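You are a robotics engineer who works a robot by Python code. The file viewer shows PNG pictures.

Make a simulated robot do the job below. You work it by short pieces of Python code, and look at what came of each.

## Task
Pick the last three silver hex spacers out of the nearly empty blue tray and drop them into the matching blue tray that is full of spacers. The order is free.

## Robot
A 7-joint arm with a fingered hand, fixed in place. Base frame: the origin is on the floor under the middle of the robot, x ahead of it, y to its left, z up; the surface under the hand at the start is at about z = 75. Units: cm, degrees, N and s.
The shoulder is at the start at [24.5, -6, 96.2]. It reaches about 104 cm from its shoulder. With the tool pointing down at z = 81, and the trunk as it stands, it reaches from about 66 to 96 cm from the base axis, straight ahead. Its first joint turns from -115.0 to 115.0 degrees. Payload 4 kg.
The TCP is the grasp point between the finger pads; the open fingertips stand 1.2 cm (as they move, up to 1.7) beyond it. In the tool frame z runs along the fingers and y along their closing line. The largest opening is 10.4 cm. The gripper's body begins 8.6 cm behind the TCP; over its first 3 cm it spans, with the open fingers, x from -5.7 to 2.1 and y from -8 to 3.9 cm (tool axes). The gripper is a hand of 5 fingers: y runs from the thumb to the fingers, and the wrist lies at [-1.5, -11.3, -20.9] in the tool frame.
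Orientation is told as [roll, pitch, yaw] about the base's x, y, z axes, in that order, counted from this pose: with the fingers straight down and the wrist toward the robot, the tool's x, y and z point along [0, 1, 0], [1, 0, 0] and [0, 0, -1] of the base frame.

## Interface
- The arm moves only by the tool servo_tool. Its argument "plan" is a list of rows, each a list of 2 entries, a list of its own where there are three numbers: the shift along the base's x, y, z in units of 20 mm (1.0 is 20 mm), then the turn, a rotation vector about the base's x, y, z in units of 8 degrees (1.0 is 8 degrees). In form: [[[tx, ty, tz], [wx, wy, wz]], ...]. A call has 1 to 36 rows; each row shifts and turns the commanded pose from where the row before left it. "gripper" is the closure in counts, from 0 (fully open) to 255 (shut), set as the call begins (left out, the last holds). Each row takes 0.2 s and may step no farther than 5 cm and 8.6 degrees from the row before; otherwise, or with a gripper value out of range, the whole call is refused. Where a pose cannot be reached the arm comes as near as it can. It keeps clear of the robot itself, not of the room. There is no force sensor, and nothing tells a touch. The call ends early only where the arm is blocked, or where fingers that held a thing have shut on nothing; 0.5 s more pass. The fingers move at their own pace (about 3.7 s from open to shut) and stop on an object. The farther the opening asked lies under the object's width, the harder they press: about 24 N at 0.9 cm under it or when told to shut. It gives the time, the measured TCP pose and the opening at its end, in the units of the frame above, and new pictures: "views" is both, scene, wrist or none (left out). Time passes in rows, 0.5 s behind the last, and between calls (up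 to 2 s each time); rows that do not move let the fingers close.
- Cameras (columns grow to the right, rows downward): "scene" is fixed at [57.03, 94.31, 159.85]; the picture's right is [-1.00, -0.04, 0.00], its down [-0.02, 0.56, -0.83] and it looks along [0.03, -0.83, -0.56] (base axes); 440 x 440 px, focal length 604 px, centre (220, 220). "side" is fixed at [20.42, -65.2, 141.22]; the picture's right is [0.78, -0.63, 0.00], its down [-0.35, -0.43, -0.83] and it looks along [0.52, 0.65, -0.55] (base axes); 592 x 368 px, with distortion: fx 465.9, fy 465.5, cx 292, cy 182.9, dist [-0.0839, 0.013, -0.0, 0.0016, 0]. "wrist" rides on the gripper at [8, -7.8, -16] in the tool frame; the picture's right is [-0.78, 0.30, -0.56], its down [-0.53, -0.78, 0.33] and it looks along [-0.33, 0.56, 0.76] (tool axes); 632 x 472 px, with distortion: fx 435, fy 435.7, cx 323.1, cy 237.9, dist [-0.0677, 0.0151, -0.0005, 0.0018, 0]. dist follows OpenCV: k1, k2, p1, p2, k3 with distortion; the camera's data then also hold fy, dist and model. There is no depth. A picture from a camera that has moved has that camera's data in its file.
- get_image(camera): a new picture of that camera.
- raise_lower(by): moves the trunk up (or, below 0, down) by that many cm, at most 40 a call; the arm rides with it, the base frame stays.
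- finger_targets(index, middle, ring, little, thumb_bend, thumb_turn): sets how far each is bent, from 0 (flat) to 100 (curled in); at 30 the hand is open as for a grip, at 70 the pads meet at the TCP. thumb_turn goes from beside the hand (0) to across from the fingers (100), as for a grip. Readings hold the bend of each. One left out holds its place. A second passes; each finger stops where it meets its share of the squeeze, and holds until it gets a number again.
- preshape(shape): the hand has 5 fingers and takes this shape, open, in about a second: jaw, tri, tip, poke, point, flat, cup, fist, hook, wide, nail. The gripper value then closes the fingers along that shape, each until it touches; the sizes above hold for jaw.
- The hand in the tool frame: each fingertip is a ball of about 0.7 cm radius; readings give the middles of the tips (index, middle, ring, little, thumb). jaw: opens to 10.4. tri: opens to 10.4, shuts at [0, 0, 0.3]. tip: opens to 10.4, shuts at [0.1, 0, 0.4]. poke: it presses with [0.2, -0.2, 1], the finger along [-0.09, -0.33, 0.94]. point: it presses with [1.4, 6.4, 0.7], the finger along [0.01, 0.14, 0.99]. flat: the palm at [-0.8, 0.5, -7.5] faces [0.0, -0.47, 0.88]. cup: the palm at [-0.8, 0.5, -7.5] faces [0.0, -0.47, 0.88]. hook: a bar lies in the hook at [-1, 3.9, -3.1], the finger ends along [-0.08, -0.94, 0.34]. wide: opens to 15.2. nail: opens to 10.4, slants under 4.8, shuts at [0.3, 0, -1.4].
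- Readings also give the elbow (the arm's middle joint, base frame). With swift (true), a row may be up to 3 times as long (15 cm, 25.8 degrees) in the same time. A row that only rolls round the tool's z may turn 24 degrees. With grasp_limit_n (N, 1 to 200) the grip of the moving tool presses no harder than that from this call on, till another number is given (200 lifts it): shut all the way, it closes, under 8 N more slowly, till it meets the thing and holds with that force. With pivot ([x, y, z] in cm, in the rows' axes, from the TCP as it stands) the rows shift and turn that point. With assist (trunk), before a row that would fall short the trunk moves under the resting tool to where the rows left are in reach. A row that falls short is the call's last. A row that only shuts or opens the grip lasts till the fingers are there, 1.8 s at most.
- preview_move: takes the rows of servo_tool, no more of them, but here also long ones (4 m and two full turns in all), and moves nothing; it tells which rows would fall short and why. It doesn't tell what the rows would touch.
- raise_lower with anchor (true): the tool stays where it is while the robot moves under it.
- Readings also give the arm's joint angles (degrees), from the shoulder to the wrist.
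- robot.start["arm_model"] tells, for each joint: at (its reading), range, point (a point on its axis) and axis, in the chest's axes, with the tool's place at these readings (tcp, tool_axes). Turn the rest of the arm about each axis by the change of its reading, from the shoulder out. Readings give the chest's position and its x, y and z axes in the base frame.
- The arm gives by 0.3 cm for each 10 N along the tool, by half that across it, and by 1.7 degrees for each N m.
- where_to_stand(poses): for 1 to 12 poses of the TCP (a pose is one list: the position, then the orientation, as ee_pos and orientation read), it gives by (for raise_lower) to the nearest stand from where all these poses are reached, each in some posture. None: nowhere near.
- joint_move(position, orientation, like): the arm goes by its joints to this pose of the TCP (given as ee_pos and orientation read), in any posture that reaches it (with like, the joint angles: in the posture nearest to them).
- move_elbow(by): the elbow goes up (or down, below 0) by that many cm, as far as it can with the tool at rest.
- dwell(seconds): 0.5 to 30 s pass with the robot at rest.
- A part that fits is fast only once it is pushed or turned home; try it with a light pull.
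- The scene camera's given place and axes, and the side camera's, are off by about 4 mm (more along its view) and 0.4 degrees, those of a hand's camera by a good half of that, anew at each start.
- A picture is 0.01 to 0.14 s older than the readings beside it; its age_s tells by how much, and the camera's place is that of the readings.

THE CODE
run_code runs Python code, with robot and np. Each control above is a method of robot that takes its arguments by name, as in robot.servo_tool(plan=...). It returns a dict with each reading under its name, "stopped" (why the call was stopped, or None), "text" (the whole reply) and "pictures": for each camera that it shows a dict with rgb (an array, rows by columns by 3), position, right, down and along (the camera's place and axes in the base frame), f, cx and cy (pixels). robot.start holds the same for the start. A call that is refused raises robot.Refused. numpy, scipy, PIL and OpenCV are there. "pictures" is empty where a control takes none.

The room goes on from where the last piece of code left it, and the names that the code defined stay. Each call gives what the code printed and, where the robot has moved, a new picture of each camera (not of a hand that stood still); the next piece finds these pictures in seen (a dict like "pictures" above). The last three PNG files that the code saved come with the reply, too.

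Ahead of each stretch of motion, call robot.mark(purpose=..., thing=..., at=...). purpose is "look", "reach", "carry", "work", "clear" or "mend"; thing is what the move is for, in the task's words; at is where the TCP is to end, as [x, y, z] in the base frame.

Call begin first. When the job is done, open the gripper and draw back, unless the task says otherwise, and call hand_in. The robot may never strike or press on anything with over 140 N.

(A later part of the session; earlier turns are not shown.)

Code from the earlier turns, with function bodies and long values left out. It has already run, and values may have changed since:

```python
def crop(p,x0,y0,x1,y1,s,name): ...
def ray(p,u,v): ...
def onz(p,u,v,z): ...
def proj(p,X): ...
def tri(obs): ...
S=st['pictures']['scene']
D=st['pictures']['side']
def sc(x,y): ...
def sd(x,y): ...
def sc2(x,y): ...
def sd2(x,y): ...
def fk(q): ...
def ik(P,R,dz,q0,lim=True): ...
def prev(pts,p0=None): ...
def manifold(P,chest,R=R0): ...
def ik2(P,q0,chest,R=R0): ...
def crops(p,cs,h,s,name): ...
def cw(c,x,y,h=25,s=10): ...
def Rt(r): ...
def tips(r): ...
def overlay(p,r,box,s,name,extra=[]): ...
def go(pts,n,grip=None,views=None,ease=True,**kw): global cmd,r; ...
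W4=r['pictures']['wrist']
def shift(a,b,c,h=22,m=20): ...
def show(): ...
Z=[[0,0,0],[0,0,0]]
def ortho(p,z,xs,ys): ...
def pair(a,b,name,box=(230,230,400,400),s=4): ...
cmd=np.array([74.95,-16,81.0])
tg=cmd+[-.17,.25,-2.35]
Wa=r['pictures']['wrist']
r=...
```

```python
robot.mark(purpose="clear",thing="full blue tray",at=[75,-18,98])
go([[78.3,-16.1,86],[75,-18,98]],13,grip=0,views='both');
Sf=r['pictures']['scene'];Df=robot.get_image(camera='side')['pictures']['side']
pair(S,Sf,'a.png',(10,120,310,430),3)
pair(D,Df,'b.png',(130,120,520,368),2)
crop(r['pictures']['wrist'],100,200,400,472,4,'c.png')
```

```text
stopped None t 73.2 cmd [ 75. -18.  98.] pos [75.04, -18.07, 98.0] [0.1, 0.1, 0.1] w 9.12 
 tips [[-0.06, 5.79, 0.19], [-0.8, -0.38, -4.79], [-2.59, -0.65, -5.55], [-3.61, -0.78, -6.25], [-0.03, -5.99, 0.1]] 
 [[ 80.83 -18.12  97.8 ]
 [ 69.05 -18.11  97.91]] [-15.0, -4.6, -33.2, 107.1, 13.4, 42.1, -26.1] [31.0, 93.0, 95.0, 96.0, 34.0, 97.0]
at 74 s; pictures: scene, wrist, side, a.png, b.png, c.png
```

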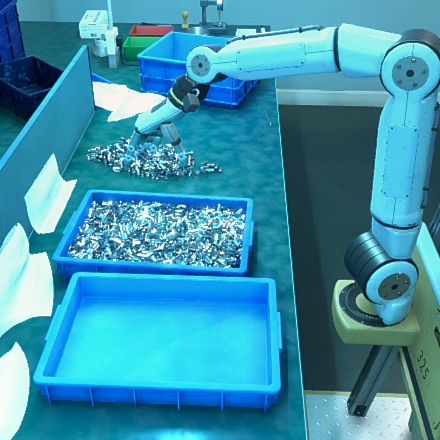

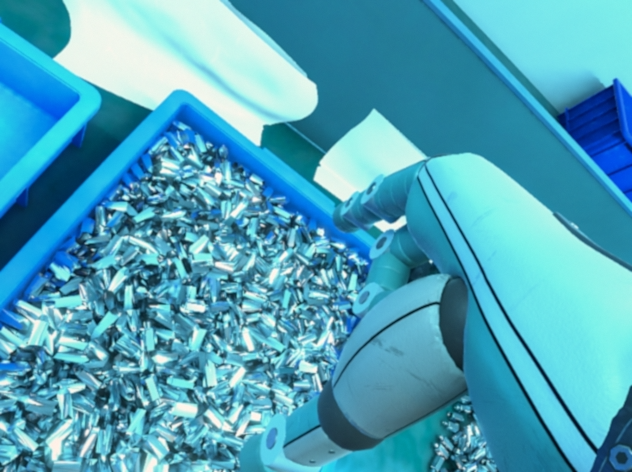

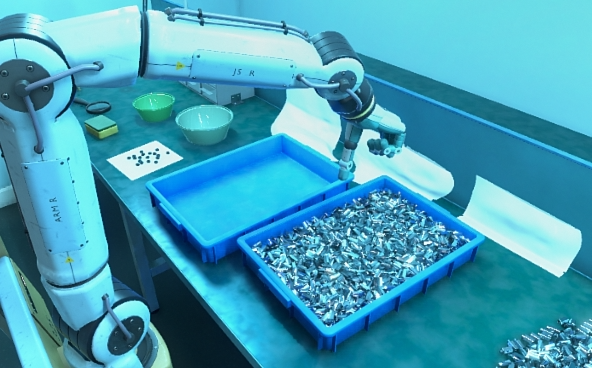

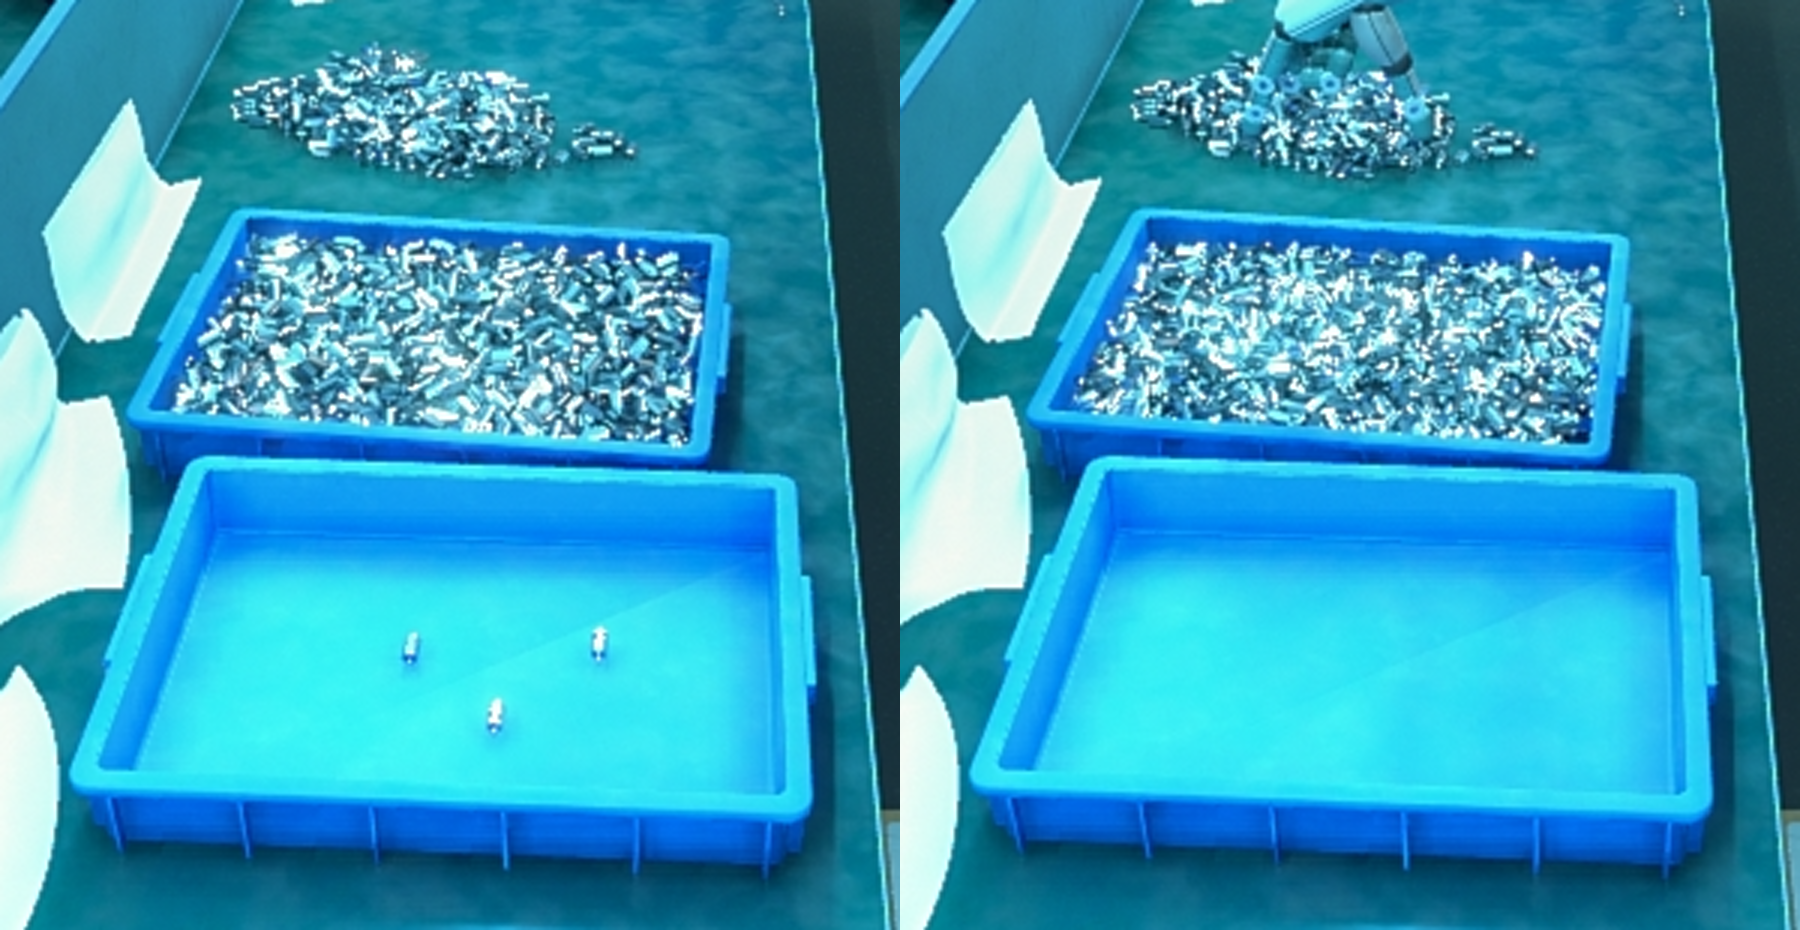

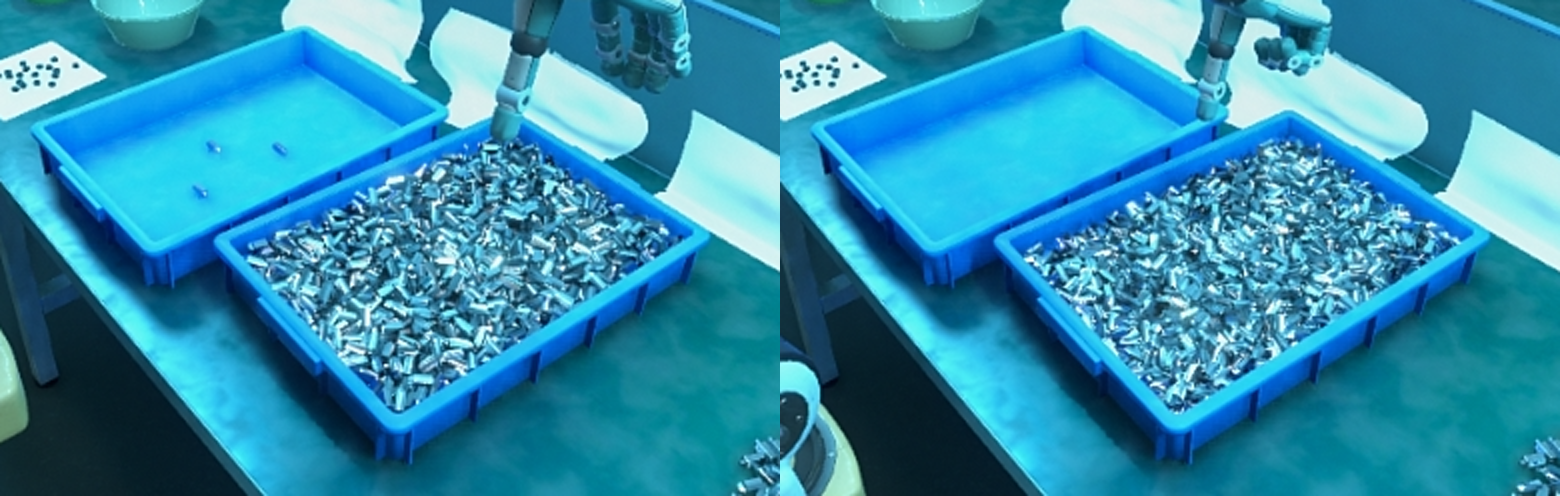

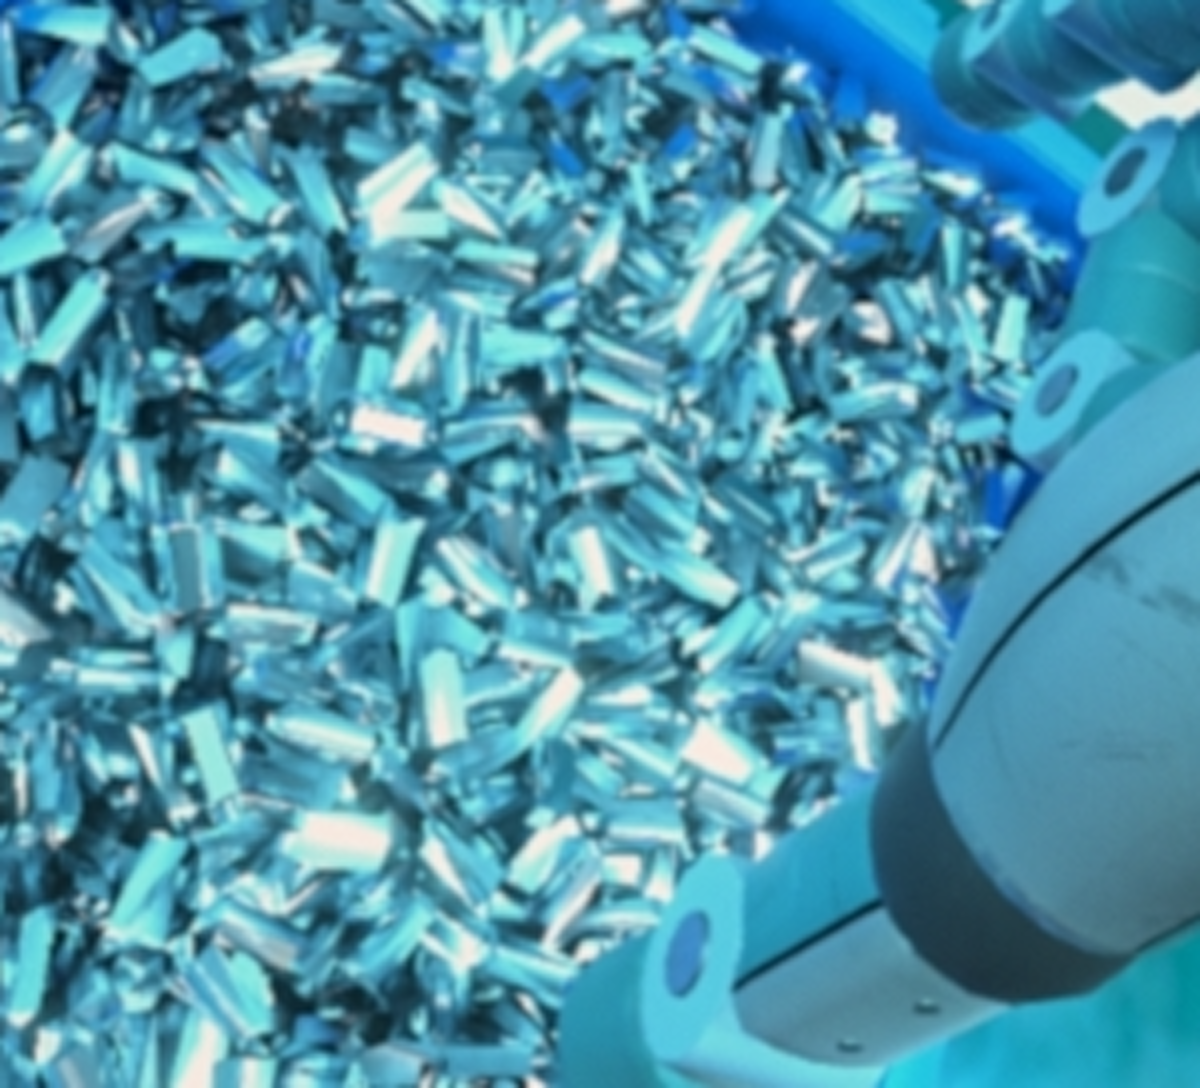

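Request:
hand_in()

```text
Handed in.
```

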